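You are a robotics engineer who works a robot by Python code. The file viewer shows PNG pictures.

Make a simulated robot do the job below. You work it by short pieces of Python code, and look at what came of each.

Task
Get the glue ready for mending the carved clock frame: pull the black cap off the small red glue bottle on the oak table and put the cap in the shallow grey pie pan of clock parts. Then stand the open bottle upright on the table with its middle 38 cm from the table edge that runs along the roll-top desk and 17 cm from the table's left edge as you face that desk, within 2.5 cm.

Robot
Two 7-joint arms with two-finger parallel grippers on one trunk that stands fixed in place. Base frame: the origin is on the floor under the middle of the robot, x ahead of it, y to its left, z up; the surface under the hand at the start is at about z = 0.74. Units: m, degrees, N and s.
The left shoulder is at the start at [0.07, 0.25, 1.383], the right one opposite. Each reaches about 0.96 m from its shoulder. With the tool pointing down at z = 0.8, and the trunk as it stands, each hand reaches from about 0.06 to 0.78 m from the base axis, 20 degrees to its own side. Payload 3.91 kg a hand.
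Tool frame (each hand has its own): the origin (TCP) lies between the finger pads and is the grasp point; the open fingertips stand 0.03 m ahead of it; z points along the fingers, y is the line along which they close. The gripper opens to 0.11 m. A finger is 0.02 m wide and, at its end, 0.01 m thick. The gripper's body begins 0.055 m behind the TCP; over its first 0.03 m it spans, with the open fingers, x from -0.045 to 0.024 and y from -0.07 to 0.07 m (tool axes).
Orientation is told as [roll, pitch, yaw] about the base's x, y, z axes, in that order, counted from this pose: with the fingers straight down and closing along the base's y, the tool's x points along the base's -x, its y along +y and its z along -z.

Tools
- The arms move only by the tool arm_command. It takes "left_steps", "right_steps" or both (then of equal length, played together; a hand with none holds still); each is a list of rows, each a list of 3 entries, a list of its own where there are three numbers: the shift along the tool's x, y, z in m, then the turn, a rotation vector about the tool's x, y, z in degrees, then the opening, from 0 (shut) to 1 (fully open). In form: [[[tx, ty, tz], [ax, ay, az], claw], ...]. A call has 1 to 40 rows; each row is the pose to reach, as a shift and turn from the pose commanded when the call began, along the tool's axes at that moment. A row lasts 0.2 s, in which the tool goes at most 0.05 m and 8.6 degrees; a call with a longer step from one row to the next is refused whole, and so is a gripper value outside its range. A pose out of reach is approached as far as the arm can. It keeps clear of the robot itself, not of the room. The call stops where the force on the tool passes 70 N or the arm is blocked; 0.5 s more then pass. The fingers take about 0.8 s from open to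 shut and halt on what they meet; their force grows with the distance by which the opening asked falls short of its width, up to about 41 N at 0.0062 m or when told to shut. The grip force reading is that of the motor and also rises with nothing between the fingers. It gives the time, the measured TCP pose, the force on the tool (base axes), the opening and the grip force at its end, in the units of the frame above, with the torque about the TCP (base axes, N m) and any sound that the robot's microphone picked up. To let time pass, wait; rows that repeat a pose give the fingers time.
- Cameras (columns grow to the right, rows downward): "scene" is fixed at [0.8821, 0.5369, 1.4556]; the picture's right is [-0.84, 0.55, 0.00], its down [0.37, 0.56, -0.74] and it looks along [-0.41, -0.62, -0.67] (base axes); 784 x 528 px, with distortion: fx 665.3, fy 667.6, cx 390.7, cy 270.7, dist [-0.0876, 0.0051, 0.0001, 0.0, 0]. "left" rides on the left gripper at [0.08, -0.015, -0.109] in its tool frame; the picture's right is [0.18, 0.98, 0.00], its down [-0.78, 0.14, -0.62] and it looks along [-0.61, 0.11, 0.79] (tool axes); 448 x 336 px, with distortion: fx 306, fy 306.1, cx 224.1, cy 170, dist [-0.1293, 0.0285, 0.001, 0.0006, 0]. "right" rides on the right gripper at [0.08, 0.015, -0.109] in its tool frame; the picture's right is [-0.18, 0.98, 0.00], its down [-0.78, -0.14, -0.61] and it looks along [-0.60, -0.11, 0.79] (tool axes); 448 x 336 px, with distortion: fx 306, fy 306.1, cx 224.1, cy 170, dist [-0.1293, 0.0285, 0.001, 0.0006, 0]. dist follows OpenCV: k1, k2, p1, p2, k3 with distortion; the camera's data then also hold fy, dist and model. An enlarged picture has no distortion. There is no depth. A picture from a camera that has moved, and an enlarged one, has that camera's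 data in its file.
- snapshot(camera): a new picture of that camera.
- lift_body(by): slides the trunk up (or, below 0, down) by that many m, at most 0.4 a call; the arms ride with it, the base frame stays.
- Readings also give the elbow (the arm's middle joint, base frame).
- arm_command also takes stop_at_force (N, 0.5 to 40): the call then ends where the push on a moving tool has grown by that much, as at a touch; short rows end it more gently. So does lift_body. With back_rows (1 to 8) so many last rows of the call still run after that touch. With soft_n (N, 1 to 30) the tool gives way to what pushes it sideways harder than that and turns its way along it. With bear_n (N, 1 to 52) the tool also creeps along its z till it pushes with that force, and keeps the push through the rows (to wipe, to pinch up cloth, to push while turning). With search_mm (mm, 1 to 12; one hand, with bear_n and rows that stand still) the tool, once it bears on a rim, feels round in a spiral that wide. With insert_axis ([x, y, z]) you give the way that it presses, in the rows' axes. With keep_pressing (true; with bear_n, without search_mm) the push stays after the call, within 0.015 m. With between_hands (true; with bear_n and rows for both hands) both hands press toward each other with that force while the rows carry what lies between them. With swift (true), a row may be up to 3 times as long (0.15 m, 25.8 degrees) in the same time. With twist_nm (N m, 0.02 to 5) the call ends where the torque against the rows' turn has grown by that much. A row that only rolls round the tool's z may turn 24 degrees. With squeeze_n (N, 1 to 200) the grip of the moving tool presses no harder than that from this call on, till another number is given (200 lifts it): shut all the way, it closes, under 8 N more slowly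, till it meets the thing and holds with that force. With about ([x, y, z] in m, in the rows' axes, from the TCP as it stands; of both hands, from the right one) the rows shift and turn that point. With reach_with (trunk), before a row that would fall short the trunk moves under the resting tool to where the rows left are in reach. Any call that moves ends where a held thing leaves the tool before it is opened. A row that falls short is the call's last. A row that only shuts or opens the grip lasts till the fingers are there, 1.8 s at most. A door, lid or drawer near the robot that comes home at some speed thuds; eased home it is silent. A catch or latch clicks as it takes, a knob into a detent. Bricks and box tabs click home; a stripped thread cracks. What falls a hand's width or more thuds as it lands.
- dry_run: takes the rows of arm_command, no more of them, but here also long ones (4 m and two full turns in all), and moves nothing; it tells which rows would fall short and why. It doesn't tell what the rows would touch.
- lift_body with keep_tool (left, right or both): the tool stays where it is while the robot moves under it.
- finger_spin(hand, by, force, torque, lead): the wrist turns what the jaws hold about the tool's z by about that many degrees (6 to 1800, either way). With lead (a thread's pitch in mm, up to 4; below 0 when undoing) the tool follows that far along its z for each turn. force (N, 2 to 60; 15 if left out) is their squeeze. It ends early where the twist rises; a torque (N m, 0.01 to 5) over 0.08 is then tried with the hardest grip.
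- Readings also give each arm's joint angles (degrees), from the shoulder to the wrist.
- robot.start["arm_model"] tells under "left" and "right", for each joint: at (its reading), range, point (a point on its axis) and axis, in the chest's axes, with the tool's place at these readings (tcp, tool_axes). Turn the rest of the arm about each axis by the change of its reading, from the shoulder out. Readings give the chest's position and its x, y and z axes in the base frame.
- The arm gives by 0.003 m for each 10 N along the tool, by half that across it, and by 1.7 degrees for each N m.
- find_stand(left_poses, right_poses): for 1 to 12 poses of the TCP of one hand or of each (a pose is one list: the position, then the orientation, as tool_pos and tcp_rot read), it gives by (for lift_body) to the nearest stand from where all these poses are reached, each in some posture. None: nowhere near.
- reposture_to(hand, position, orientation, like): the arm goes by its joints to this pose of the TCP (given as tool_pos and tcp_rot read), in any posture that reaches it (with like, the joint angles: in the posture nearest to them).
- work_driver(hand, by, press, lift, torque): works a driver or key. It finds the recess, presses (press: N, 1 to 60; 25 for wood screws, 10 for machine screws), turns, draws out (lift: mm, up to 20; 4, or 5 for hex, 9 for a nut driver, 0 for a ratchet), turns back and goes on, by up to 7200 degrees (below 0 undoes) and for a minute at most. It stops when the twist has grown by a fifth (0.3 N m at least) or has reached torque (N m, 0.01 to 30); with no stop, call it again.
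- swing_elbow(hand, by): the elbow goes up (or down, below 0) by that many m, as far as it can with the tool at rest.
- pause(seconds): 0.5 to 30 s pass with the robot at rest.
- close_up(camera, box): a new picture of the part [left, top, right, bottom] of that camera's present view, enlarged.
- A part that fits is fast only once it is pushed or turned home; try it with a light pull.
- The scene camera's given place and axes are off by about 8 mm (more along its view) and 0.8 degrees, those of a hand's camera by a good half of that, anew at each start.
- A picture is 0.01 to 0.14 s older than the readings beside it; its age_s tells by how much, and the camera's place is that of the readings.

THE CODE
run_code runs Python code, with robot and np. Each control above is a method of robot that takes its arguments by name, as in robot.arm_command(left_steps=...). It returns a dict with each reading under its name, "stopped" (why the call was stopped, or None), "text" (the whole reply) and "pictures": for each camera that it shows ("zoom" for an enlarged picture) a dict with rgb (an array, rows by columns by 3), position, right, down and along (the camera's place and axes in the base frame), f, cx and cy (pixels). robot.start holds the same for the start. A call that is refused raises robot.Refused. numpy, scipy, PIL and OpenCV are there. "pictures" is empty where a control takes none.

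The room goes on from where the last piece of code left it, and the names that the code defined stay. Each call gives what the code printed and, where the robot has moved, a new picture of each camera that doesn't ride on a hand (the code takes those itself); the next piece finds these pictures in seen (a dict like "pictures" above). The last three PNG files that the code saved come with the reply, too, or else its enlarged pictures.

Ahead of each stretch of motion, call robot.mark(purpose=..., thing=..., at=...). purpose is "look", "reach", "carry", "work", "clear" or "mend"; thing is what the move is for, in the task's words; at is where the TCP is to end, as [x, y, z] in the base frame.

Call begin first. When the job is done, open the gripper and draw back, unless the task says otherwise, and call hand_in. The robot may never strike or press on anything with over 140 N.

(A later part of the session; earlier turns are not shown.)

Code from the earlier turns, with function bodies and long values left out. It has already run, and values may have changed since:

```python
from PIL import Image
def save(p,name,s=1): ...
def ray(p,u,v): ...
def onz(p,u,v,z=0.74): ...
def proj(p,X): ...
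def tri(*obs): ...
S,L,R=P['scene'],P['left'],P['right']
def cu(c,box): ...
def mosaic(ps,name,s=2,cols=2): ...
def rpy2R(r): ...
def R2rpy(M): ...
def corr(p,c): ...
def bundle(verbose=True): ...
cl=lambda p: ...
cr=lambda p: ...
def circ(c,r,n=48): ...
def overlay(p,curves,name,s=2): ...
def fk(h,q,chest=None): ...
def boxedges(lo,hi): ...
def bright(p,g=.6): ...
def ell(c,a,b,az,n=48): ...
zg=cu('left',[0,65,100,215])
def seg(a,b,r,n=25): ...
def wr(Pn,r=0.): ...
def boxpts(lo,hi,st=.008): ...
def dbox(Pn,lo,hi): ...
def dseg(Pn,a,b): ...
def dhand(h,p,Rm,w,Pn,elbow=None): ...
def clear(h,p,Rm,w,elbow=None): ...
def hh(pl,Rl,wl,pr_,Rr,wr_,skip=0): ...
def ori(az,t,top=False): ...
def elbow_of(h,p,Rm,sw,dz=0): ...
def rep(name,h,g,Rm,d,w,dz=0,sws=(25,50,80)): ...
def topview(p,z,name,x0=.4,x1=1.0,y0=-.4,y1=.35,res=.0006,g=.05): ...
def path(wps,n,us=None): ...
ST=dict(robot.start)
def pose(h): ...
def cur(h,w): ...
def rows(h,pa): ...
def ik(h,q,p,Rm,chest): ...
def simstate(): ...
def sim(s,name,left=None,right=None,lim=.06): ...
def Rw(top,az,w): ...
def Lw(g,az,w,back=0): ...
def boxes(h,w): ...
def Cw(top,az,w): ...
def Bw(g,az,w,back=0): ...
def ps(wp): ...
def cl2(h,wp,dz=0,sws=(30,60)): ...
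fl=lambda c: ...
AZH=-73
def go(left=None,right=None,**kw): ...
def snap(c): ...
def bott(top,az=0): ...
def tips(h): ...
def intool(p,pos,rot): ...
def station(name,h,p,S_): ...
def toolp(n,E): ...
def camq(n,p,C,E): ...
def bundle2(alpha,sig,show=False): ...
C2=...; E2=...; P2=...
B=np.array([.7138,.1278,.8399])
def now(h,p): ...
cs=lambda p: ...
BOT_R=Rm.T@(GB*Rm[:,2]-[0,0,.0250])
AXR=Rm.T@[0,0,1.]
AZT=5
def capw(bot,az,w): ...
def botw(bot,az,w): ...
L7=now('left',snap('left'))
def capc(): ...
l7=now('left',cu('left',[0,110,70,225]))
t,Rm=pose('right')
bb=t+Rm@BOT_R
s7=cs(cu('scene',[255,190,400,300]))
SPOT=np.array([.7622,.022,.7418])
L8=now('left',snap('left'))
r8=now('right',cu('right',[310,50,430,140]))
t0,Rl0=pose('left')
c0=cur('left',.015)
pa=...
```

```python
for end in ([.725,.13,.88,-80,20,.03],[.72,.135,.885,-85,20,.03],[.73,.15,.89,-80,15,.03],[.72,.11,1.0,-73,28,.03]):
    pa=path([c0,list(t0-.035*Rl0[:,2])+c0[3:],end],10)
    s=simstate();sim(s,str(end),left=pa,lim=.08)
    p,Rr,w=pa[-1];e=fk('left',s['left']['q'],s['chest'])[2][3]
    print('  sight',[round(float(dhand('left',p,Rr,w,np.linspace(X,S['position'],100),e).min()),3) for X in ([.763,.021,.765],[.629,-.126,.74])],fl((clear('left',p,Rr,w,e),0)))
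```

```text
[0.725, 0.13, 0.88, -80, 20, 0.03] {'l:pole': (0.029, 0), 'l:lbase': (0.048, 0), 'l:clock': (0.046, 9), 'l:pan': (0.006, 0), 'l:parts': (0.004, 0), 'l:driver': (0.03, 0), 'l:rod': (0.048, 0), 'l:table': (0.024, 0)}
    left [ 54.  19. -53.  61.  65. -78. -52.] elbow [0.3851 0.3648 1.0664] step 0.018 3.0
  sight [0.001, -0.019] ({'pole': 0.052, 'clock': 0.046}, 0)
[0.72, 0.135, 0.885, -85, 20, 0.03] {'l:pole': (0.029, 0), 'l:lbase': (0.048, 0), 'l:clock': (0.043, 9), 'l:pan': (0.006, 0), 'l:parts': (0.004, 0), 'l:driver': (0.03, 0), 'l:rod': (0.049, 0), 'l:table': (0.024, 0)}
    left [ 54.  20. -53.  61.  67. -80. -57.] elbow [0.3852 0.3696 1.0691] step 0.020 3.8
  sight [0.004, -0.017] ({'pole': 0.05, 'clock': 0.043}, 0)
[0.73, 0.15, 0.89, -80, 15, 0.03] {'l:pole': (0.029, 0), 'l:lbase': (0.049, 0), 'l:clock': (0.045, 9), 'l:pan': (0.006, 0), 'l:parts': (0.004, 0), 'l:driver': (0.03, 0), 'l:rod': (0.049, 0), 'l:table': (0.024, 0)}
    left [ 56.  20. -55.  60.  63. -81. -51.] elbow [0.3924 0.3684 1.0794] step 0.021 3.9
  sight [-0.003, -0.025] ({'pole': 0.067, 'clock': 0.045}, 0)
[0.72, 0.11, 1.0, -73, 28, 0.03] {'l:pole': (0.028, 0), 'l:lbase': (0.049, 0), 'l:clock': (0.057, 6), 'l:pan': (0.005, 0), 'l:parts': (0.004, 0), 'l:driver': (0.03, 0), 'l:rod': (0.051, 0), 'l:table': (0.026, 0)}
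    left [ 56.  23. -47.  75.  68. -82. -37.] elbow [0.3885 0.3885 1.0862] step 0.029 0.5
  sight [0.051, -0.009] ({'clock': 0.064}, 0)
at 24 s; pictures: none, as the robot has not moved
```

```python
end=[.72,.10,1.005,-73,30,.04]
pa=[(t0,Rl0,.015)]+path([c0,list(t0-.035*Rl0[:,2])+c0[3:],[.738,.08,.90,-73,30,.022],end],13)
s=simstate();sim(s,'clear',left=pa,lim=.08)
robot.mark(purpose='clear',thing='black cap',at=end[:3])
r=go(left=pa)
L9=now('left',snap('left'));save(bright(L9,.7),'a.png',3)
s9=cs(cu('scene',[180,240,340,450]));save(bright(s9,.7),'b.png',2)
r9=now('right',cu('right',[310,50,430,140]));save(bright(r9,.7),'c.png',2)
```

```text
clear {'l:pole': (0.028, 1), 'l:lbase': (0.046, 0), 'l:clock': (0.058, 9), 'l:pan': (0.006, 0), 'l:parts': (0.003, 0), 'l:driver': (0.028, 0), 'l:rod': (0.044, 0), 'l:table': (0.019, 0)}
    left [ 56.  22. -47.  75.  69. -81. -37.] elbow [0.3886 0.385  1.0839] step 0.023 0.5
time_s: 27.6
left_tool_pos: [0.7199, 0.102, 1.0063]
left_tcp_rot: [0.3, -30.1, -73.2]
left_wrist_force: [-0.5, 0.9, -0.5]
left_torque: [0.0, 0.02, 0.01]
left_gripper_width: 0.04
left_finger_force: 0.1
left_joint angles: [55.4, 22.6, -46.5, 76.9, 68.6, -81.5, -36.0]
left_elbow: [0.3853, 0.3905, 1.0819]
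right_tool_pos: [0.615, -0.1276, 0.8093]
right_tcp_rot: [0.4, -53.0, 4.8]
right_wrist_force: [0.4, 0.9, -0.3]
right_torque: [-0.02, 0.0, -0.01]
right_gripper_width: 0.0172
right_finger_force: 19.1
right_joint angles: [30.3, 31.6, -66.4, 97.0, -9.5, -56.0, 71.7]
right_elbow: [0.2509, -0.4451, 0.9838]
left joints allow a turn about the tool's z of: [130.0, -240.0]
trunk travel left (down, up): [-0.719, 0.221]
chest position: [0.0053, -0.0009, 1.2833]
chest axes: [[1.0, 0.0, -0.004], [0.0, 1.0, 0.0], [0.004, 0.0, 1.0]]
at 28 s; pictures: scene, a.png, b.png, c.png
```

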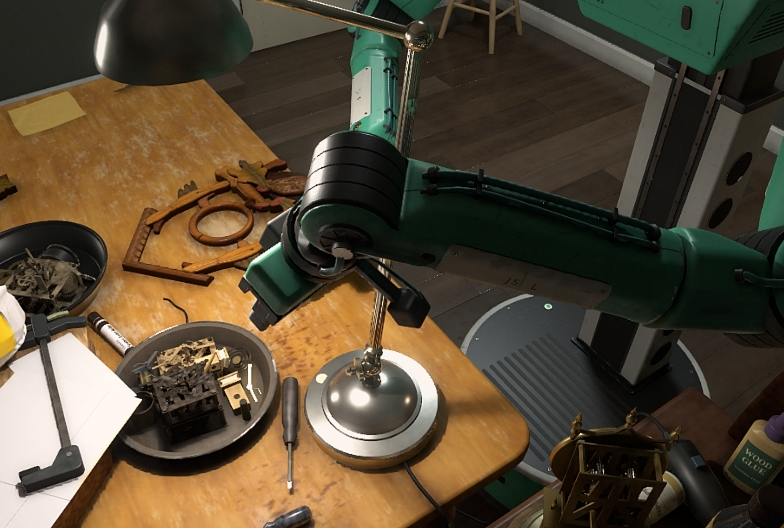

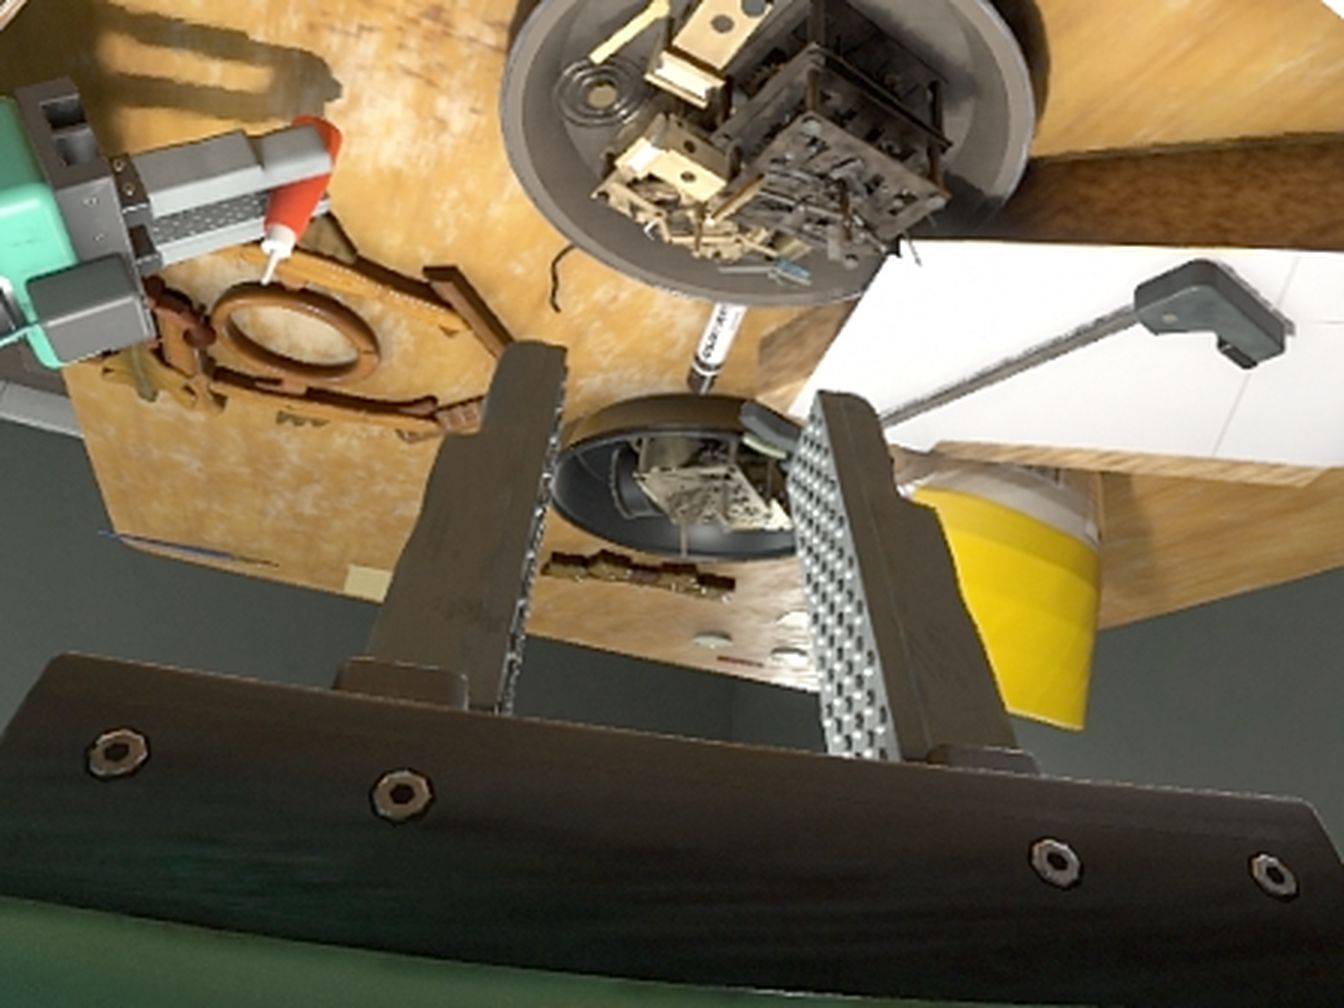

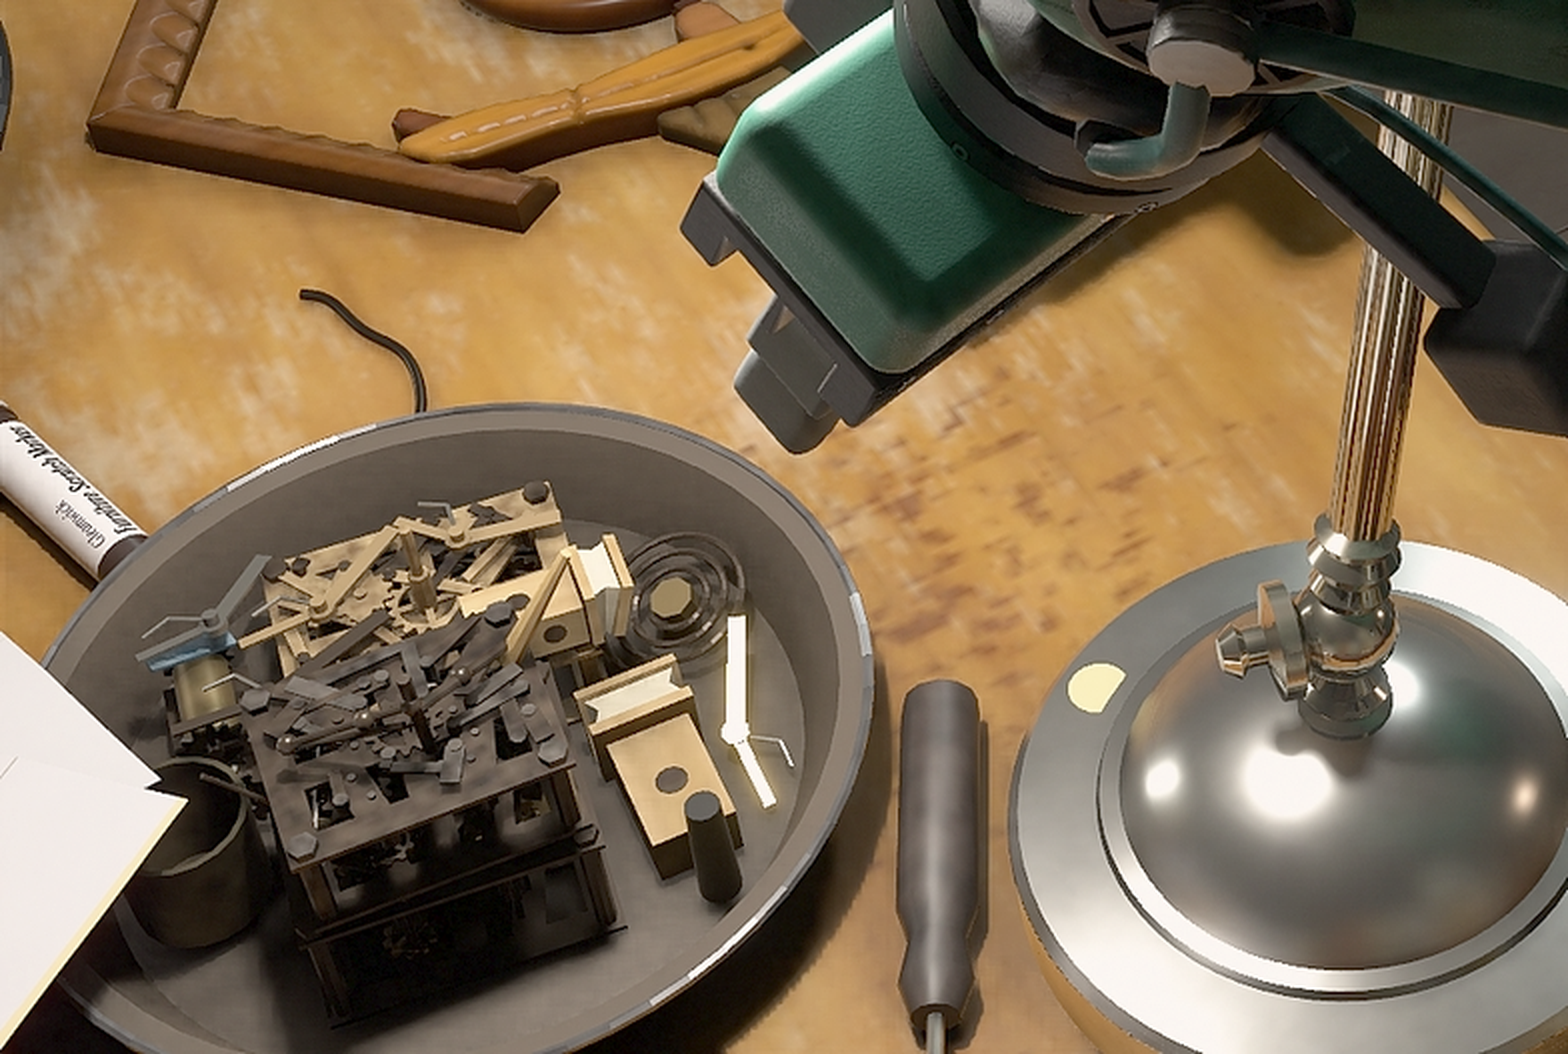

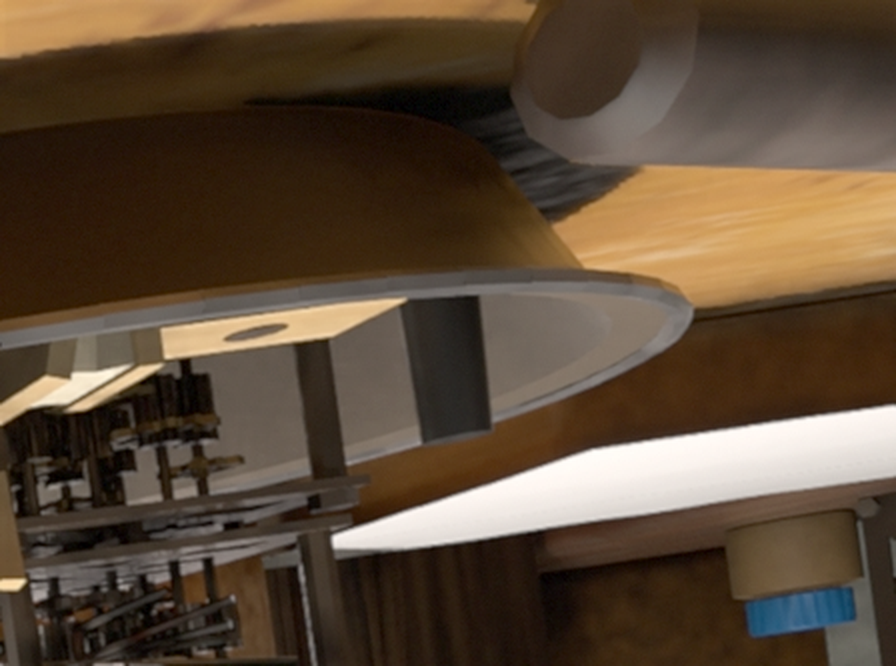

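```python
L0c=camq('l0',L,C2,E2)
print('left edge',[onz(cs(S),u/2,v/2,.74)[:2] for u,v in [(490,245),(550,308),(690,455),(750,520),(850,625),(950,730),(1030,815)]],[onz(L9,u/3,v/3,.74)[:2] for u,v in [(65,375),(90,455),(112,525)]])
print('desk edge',[onz(cs(S),u/2,v/2,.74)[:2] for u,v in [(1030,920),(950,970),(900,1000),(830,1045)]],[onz(L0c,u/2,v/2,.74)[:2] for u,v in [(320,10),(314,100),(307,200),(302,300),(299,355)]])
g0=camq('l0',zg,C2,E2);print([onz(g0,u/3,v/3,.74)[:2] for u,v in [(1147,20),(1130,400),(1118,750)]])
l9=now('left',cu('left',[60,28,140,103]));t,Rm=pose('right');bb=t+Rm@BOT_R;print(bb)
overlay(l9,bott(bb+[0,0,.0999],5)[:4],'a.png',2)
R9=now('right',snap('right'));overlay(R9,bott(bb+[0,0,.0999],5)[:4],'b.png',2)
```

```text
left edge [array([ 0.459 , -0.6685]), array([ 0.4588, -0.5226]), array([ 0.4584, -0.2483]), array([ 0.4595, -0.1498]), array([ 0.4593, -0.0099]), array([0.459, 0.11 ]), array([0.4594, 0.1952])] [array([ 0.4645, -0.5414]), array([ 0.4637, -0.719 ]), array([ 0.4618, -0.9507])]
desk edge [array([0.511 , 0.2553]), array([0.5735, 0.2549]), array([0.6102, 0.2542]), array([0.6606, 0.2549])] [array([0.5993, 0.2551]), array([0.6621, 0.2555]), array([0.7435, 0.2549]), array([0.8422, 0.255 ]), array([0.9071, 0.2545])]
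[array([0.6789, 0.2544]), array([0.7825, 0.2541]), array([0.9074, 0.2548])]
[ 0.6302 -0.126   0.7729]
at 28 s; pictures: a.png, b.png
```

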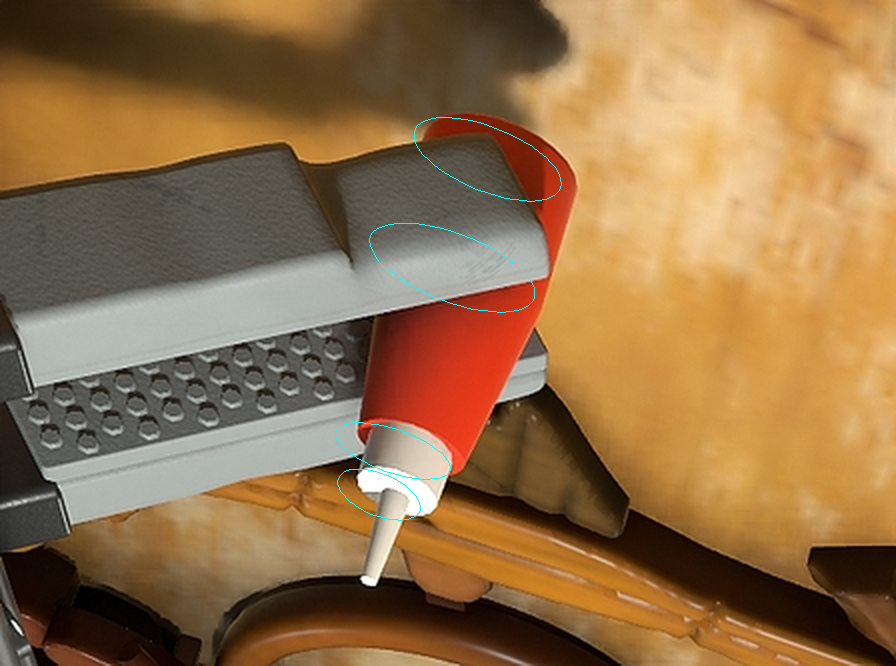

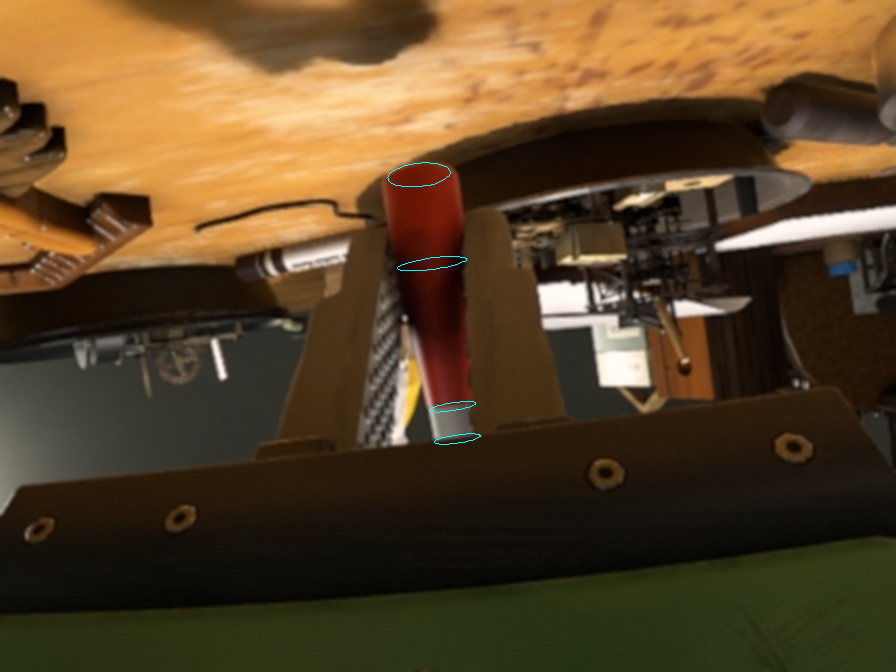

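```python
TG=np.array([.627,-.1248,.7375])
pa=path([cur('right',0),botw(TG+[0,0,.012],AZT,0),botw(TG,AZT,0)],9)
robot.mark(purpose='carry',thing='open red glue bottle',at=[float(x) for x in pa[-1][0]+[0,0,.002]])
r=go(right=pa,stop_at_force=2.5)
t,Rm=pose('right');bb=t+Rm@BOT_R;print(bb)
l10=now('left',cu('left',[65,15,145,90]));overlay(l10,[ell([.629,-.125,.74],.011,.008,5)],'a.png',2)
R10=now('right',snap('right'));save(R10,'b.png',2)
```

```text
time_s: 30.0
left_tool_pos: [0.7199, 0.1019, 1.0061]
left_tcp_rot: [0.3, -30.1, -73.2]
left_wrist_force: [-0.4, 0.1, 0.5]
left_torque: [0.0, -0.01, -0.02]
left_gripper_width: 0.04
left_finger_force: 0.1
left_joint angles: [55.4, 22.6, -46.5, 76.8, 68.6, -81.5, -36.0]
left_elbow: [0.3863, 0.39, 1.0809]
right_tool_pos: [0.6113, -0.1251, 0.7771]
right_tcp_rot: [0.4, -53.0, 4.8]
right_wrist_force: [0.0, 0.0, 0.6]
right_torque: [0.01, 0.01, 0.01]
right_gripper_width: 0.0169
right_finger_force: 19.1
right_joint angles: [28.1, 29.9, -66.2, 92.8, -12.9, -52.9, 73.3]
right_elbow: [0.2461, -0.4336, 0.9732]
right joints allow a turn about the tool's z of: [160.0, -310.0]
trunk travel left (down, up): [-0.719, 0.221]
chest position: [0.0052, -0.0009, 1.2833]
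chest axes: [[1.0, 0.0, -0.0039], [0.0, 1.0, 0.0], [0.0039, 0.0, 1.0]]
stopped in row 9 (right hand): the force on the tool changed by as much as was asked; the commanded pose now lies on the row's line, as far along as the tool got
[ 0.6265 -0.1235  0.7407]
at 30 s; pictures: scene, a.png, b.png
```

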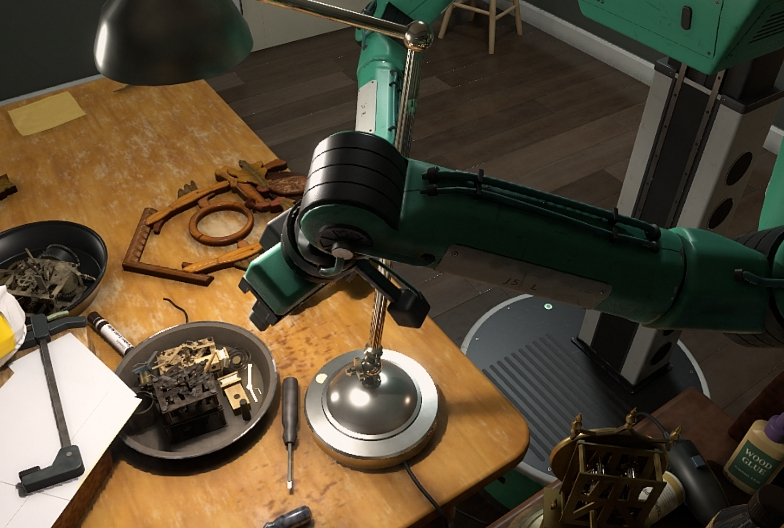

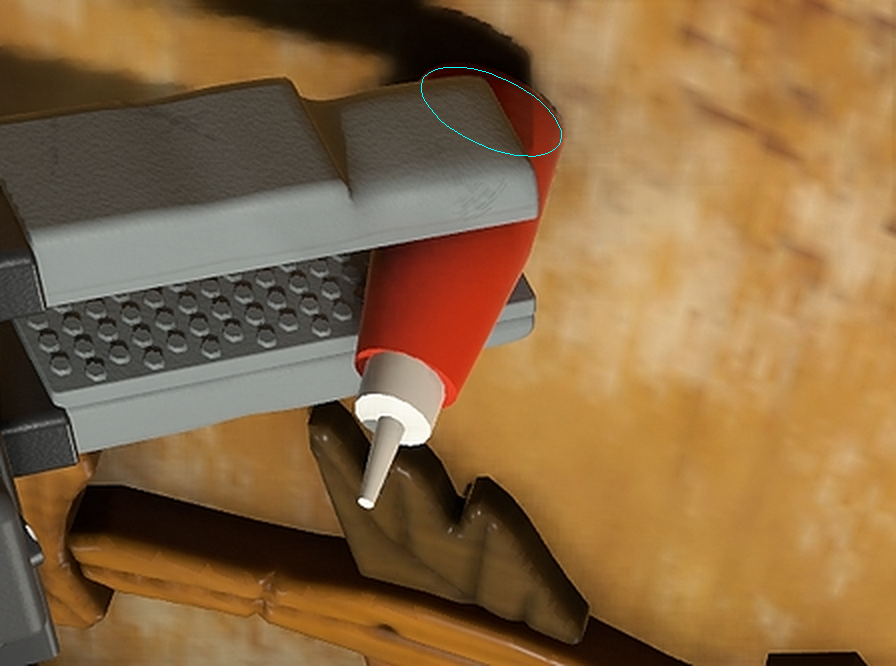

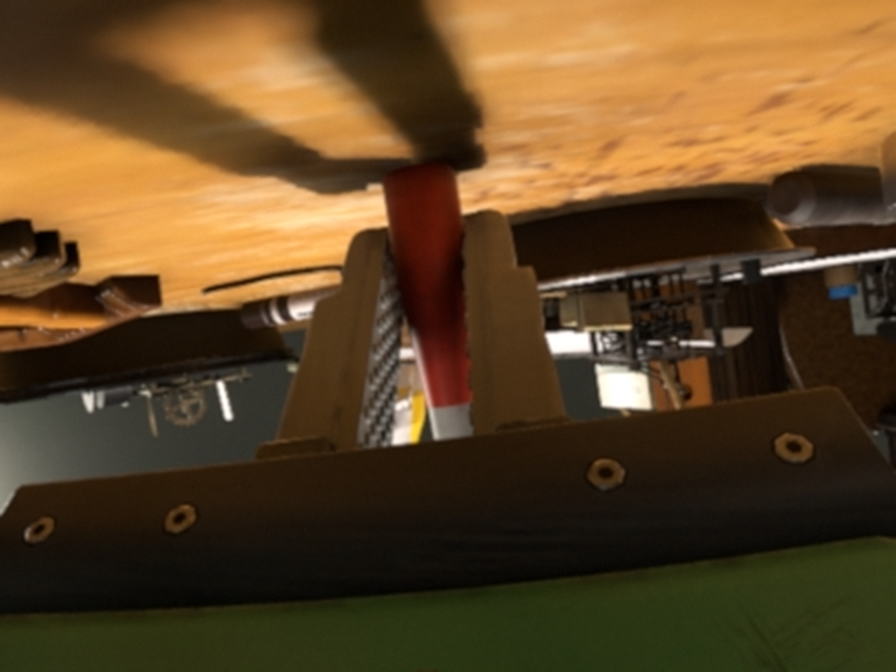

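```python
t1,R1_=pose('right');c1=cur('right',.045)
end=list(t1-.15*R1_[:,2]+[0,0,.02])+c1[3:5]+[.08]
pa=[(t1,R1_,.023),(t1,R1_,.04)]+path([c1,list(t1-.05*R1_[:,2])+c1[3:5]+[.06],end],10)
s=simstate();sim(s,'clear',right=pa,lim=.08)
robot.mark(purpose='clear',thing='open red glue bottle',at=[float(x) for x in end[:3]])
r=go(right=pa)
l11=now('left',cu('left',[65,15,145,90]));overlay(l11,bott([.629,-.125,B[2]],5)[:4],'a.png',2)
R11=now('right',snap('right'));overlay(R11,bott([.629,-.125,B[2]],5)[:4],'b.png',3)
Sf=snap('scene');Image.fromarray(np.concatenate([S['rgb'],Sf['rgb']],0)).save('c.png')
```

```text
clear {'r:pan': (0.064, 1), 'r:frame': (0.026, 0), 'r:table': (0.01, 0)}
    right [ 23.  40. -66. 123. -13. -73.  71.] elbow [ 0.2016 -0.4922  0.9924] step 0.021 0.4
time_s: 33.1
left_tool_pos: [0.7199, 0.1017, 1.0062]
left_tcp_rot: [0.3, -30.1, -73.2]
left_wrist_force: [0.4, -0.4, 0.1]
left_torque: [0.01, 0.01, 0.0]
left_gripper_width: 0.04
left_finger_force: 0.1
left_joint angles: [55.5, 22.6, -46.5, 76.8, 68.6, -81.5, -36.0]
left_elbow: [0.3877, 0.3904, 1.0832]
right_tool_pos: [0.4923, -0.1371, 0.8874]
right_tcp_rot: [-0.4, -53.0, 5.2]
right_wrist_force: [-0.9, 0.2, -0.1]
right_torque: [0.0, 0.03, 0.03]
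right_gripper_width: 0.0806
right_finger_force: 0.0
right_joint angles: [22.6, 40.0, -65.7, 123.7, -13.0, -73.2, 70.9]
right_elbow: [0.2003, -0.4908, 0.9943]
right joints allow a turn about the tool's z of: [170.0, -310.0]
trunk travel left (down, up): [-0.719, 0.221]
chest position: [0.0049, -0.0011, 1.283]
chest axes: [[1.0, 0.0, -0.0036], [0.0, 1.0, 0.0002], [0.0036, -0.0002, 1.0]]
at 33 s; pictures: scene, a.png, b.png, c.png
```

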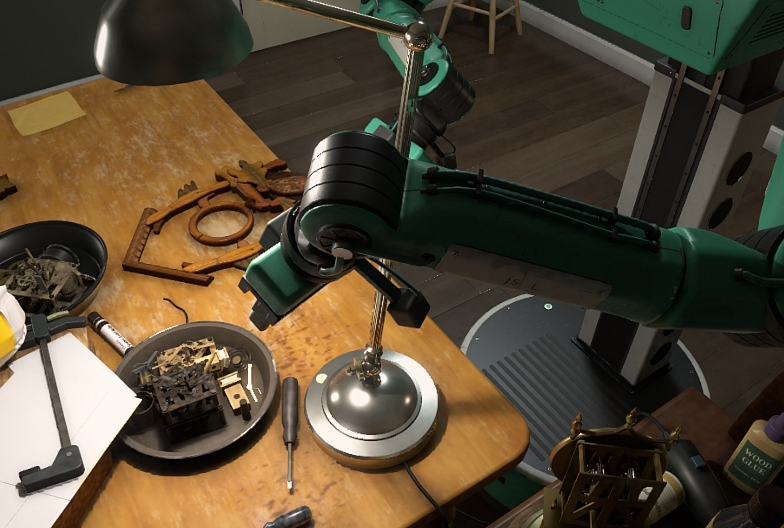

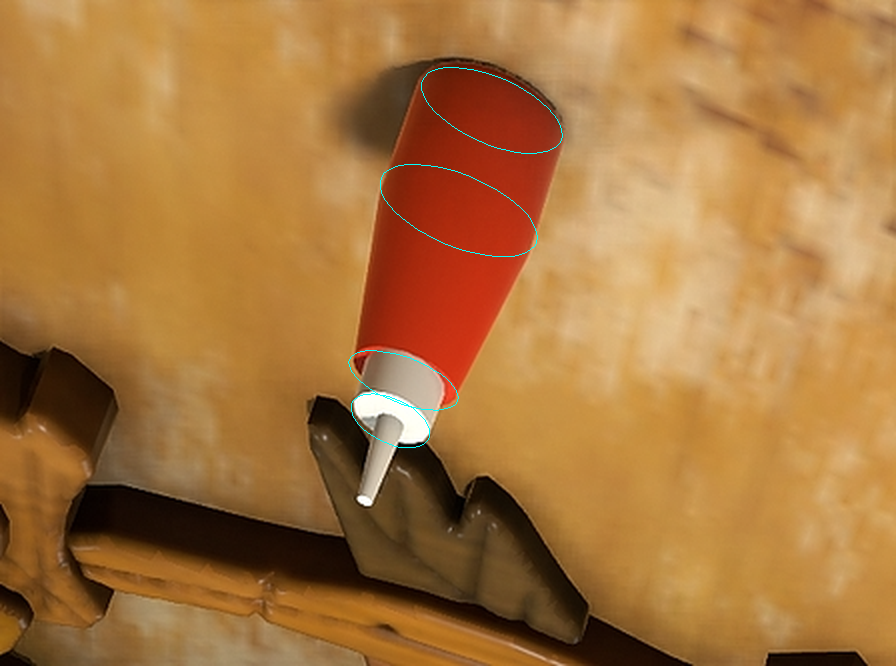

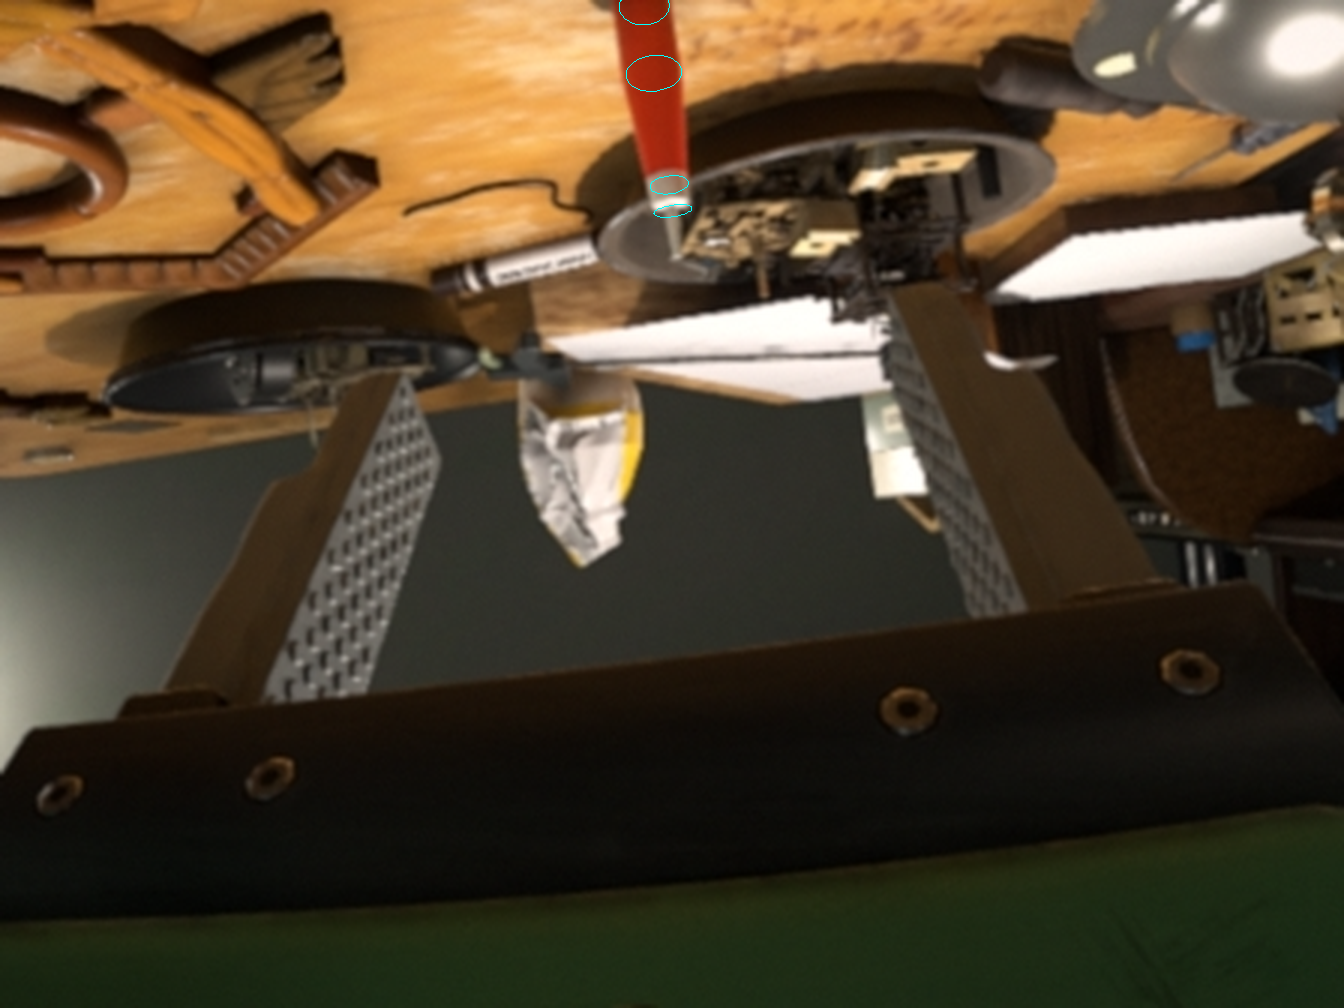

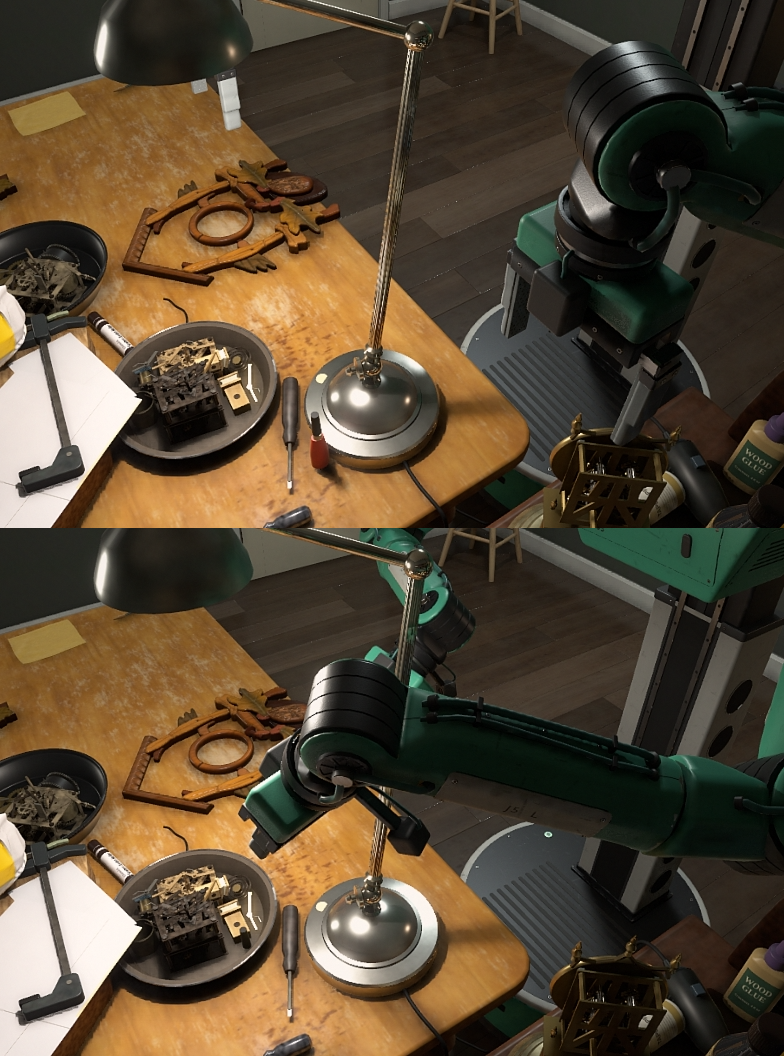

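Request:
hand_in()

```text
Handed in.
```

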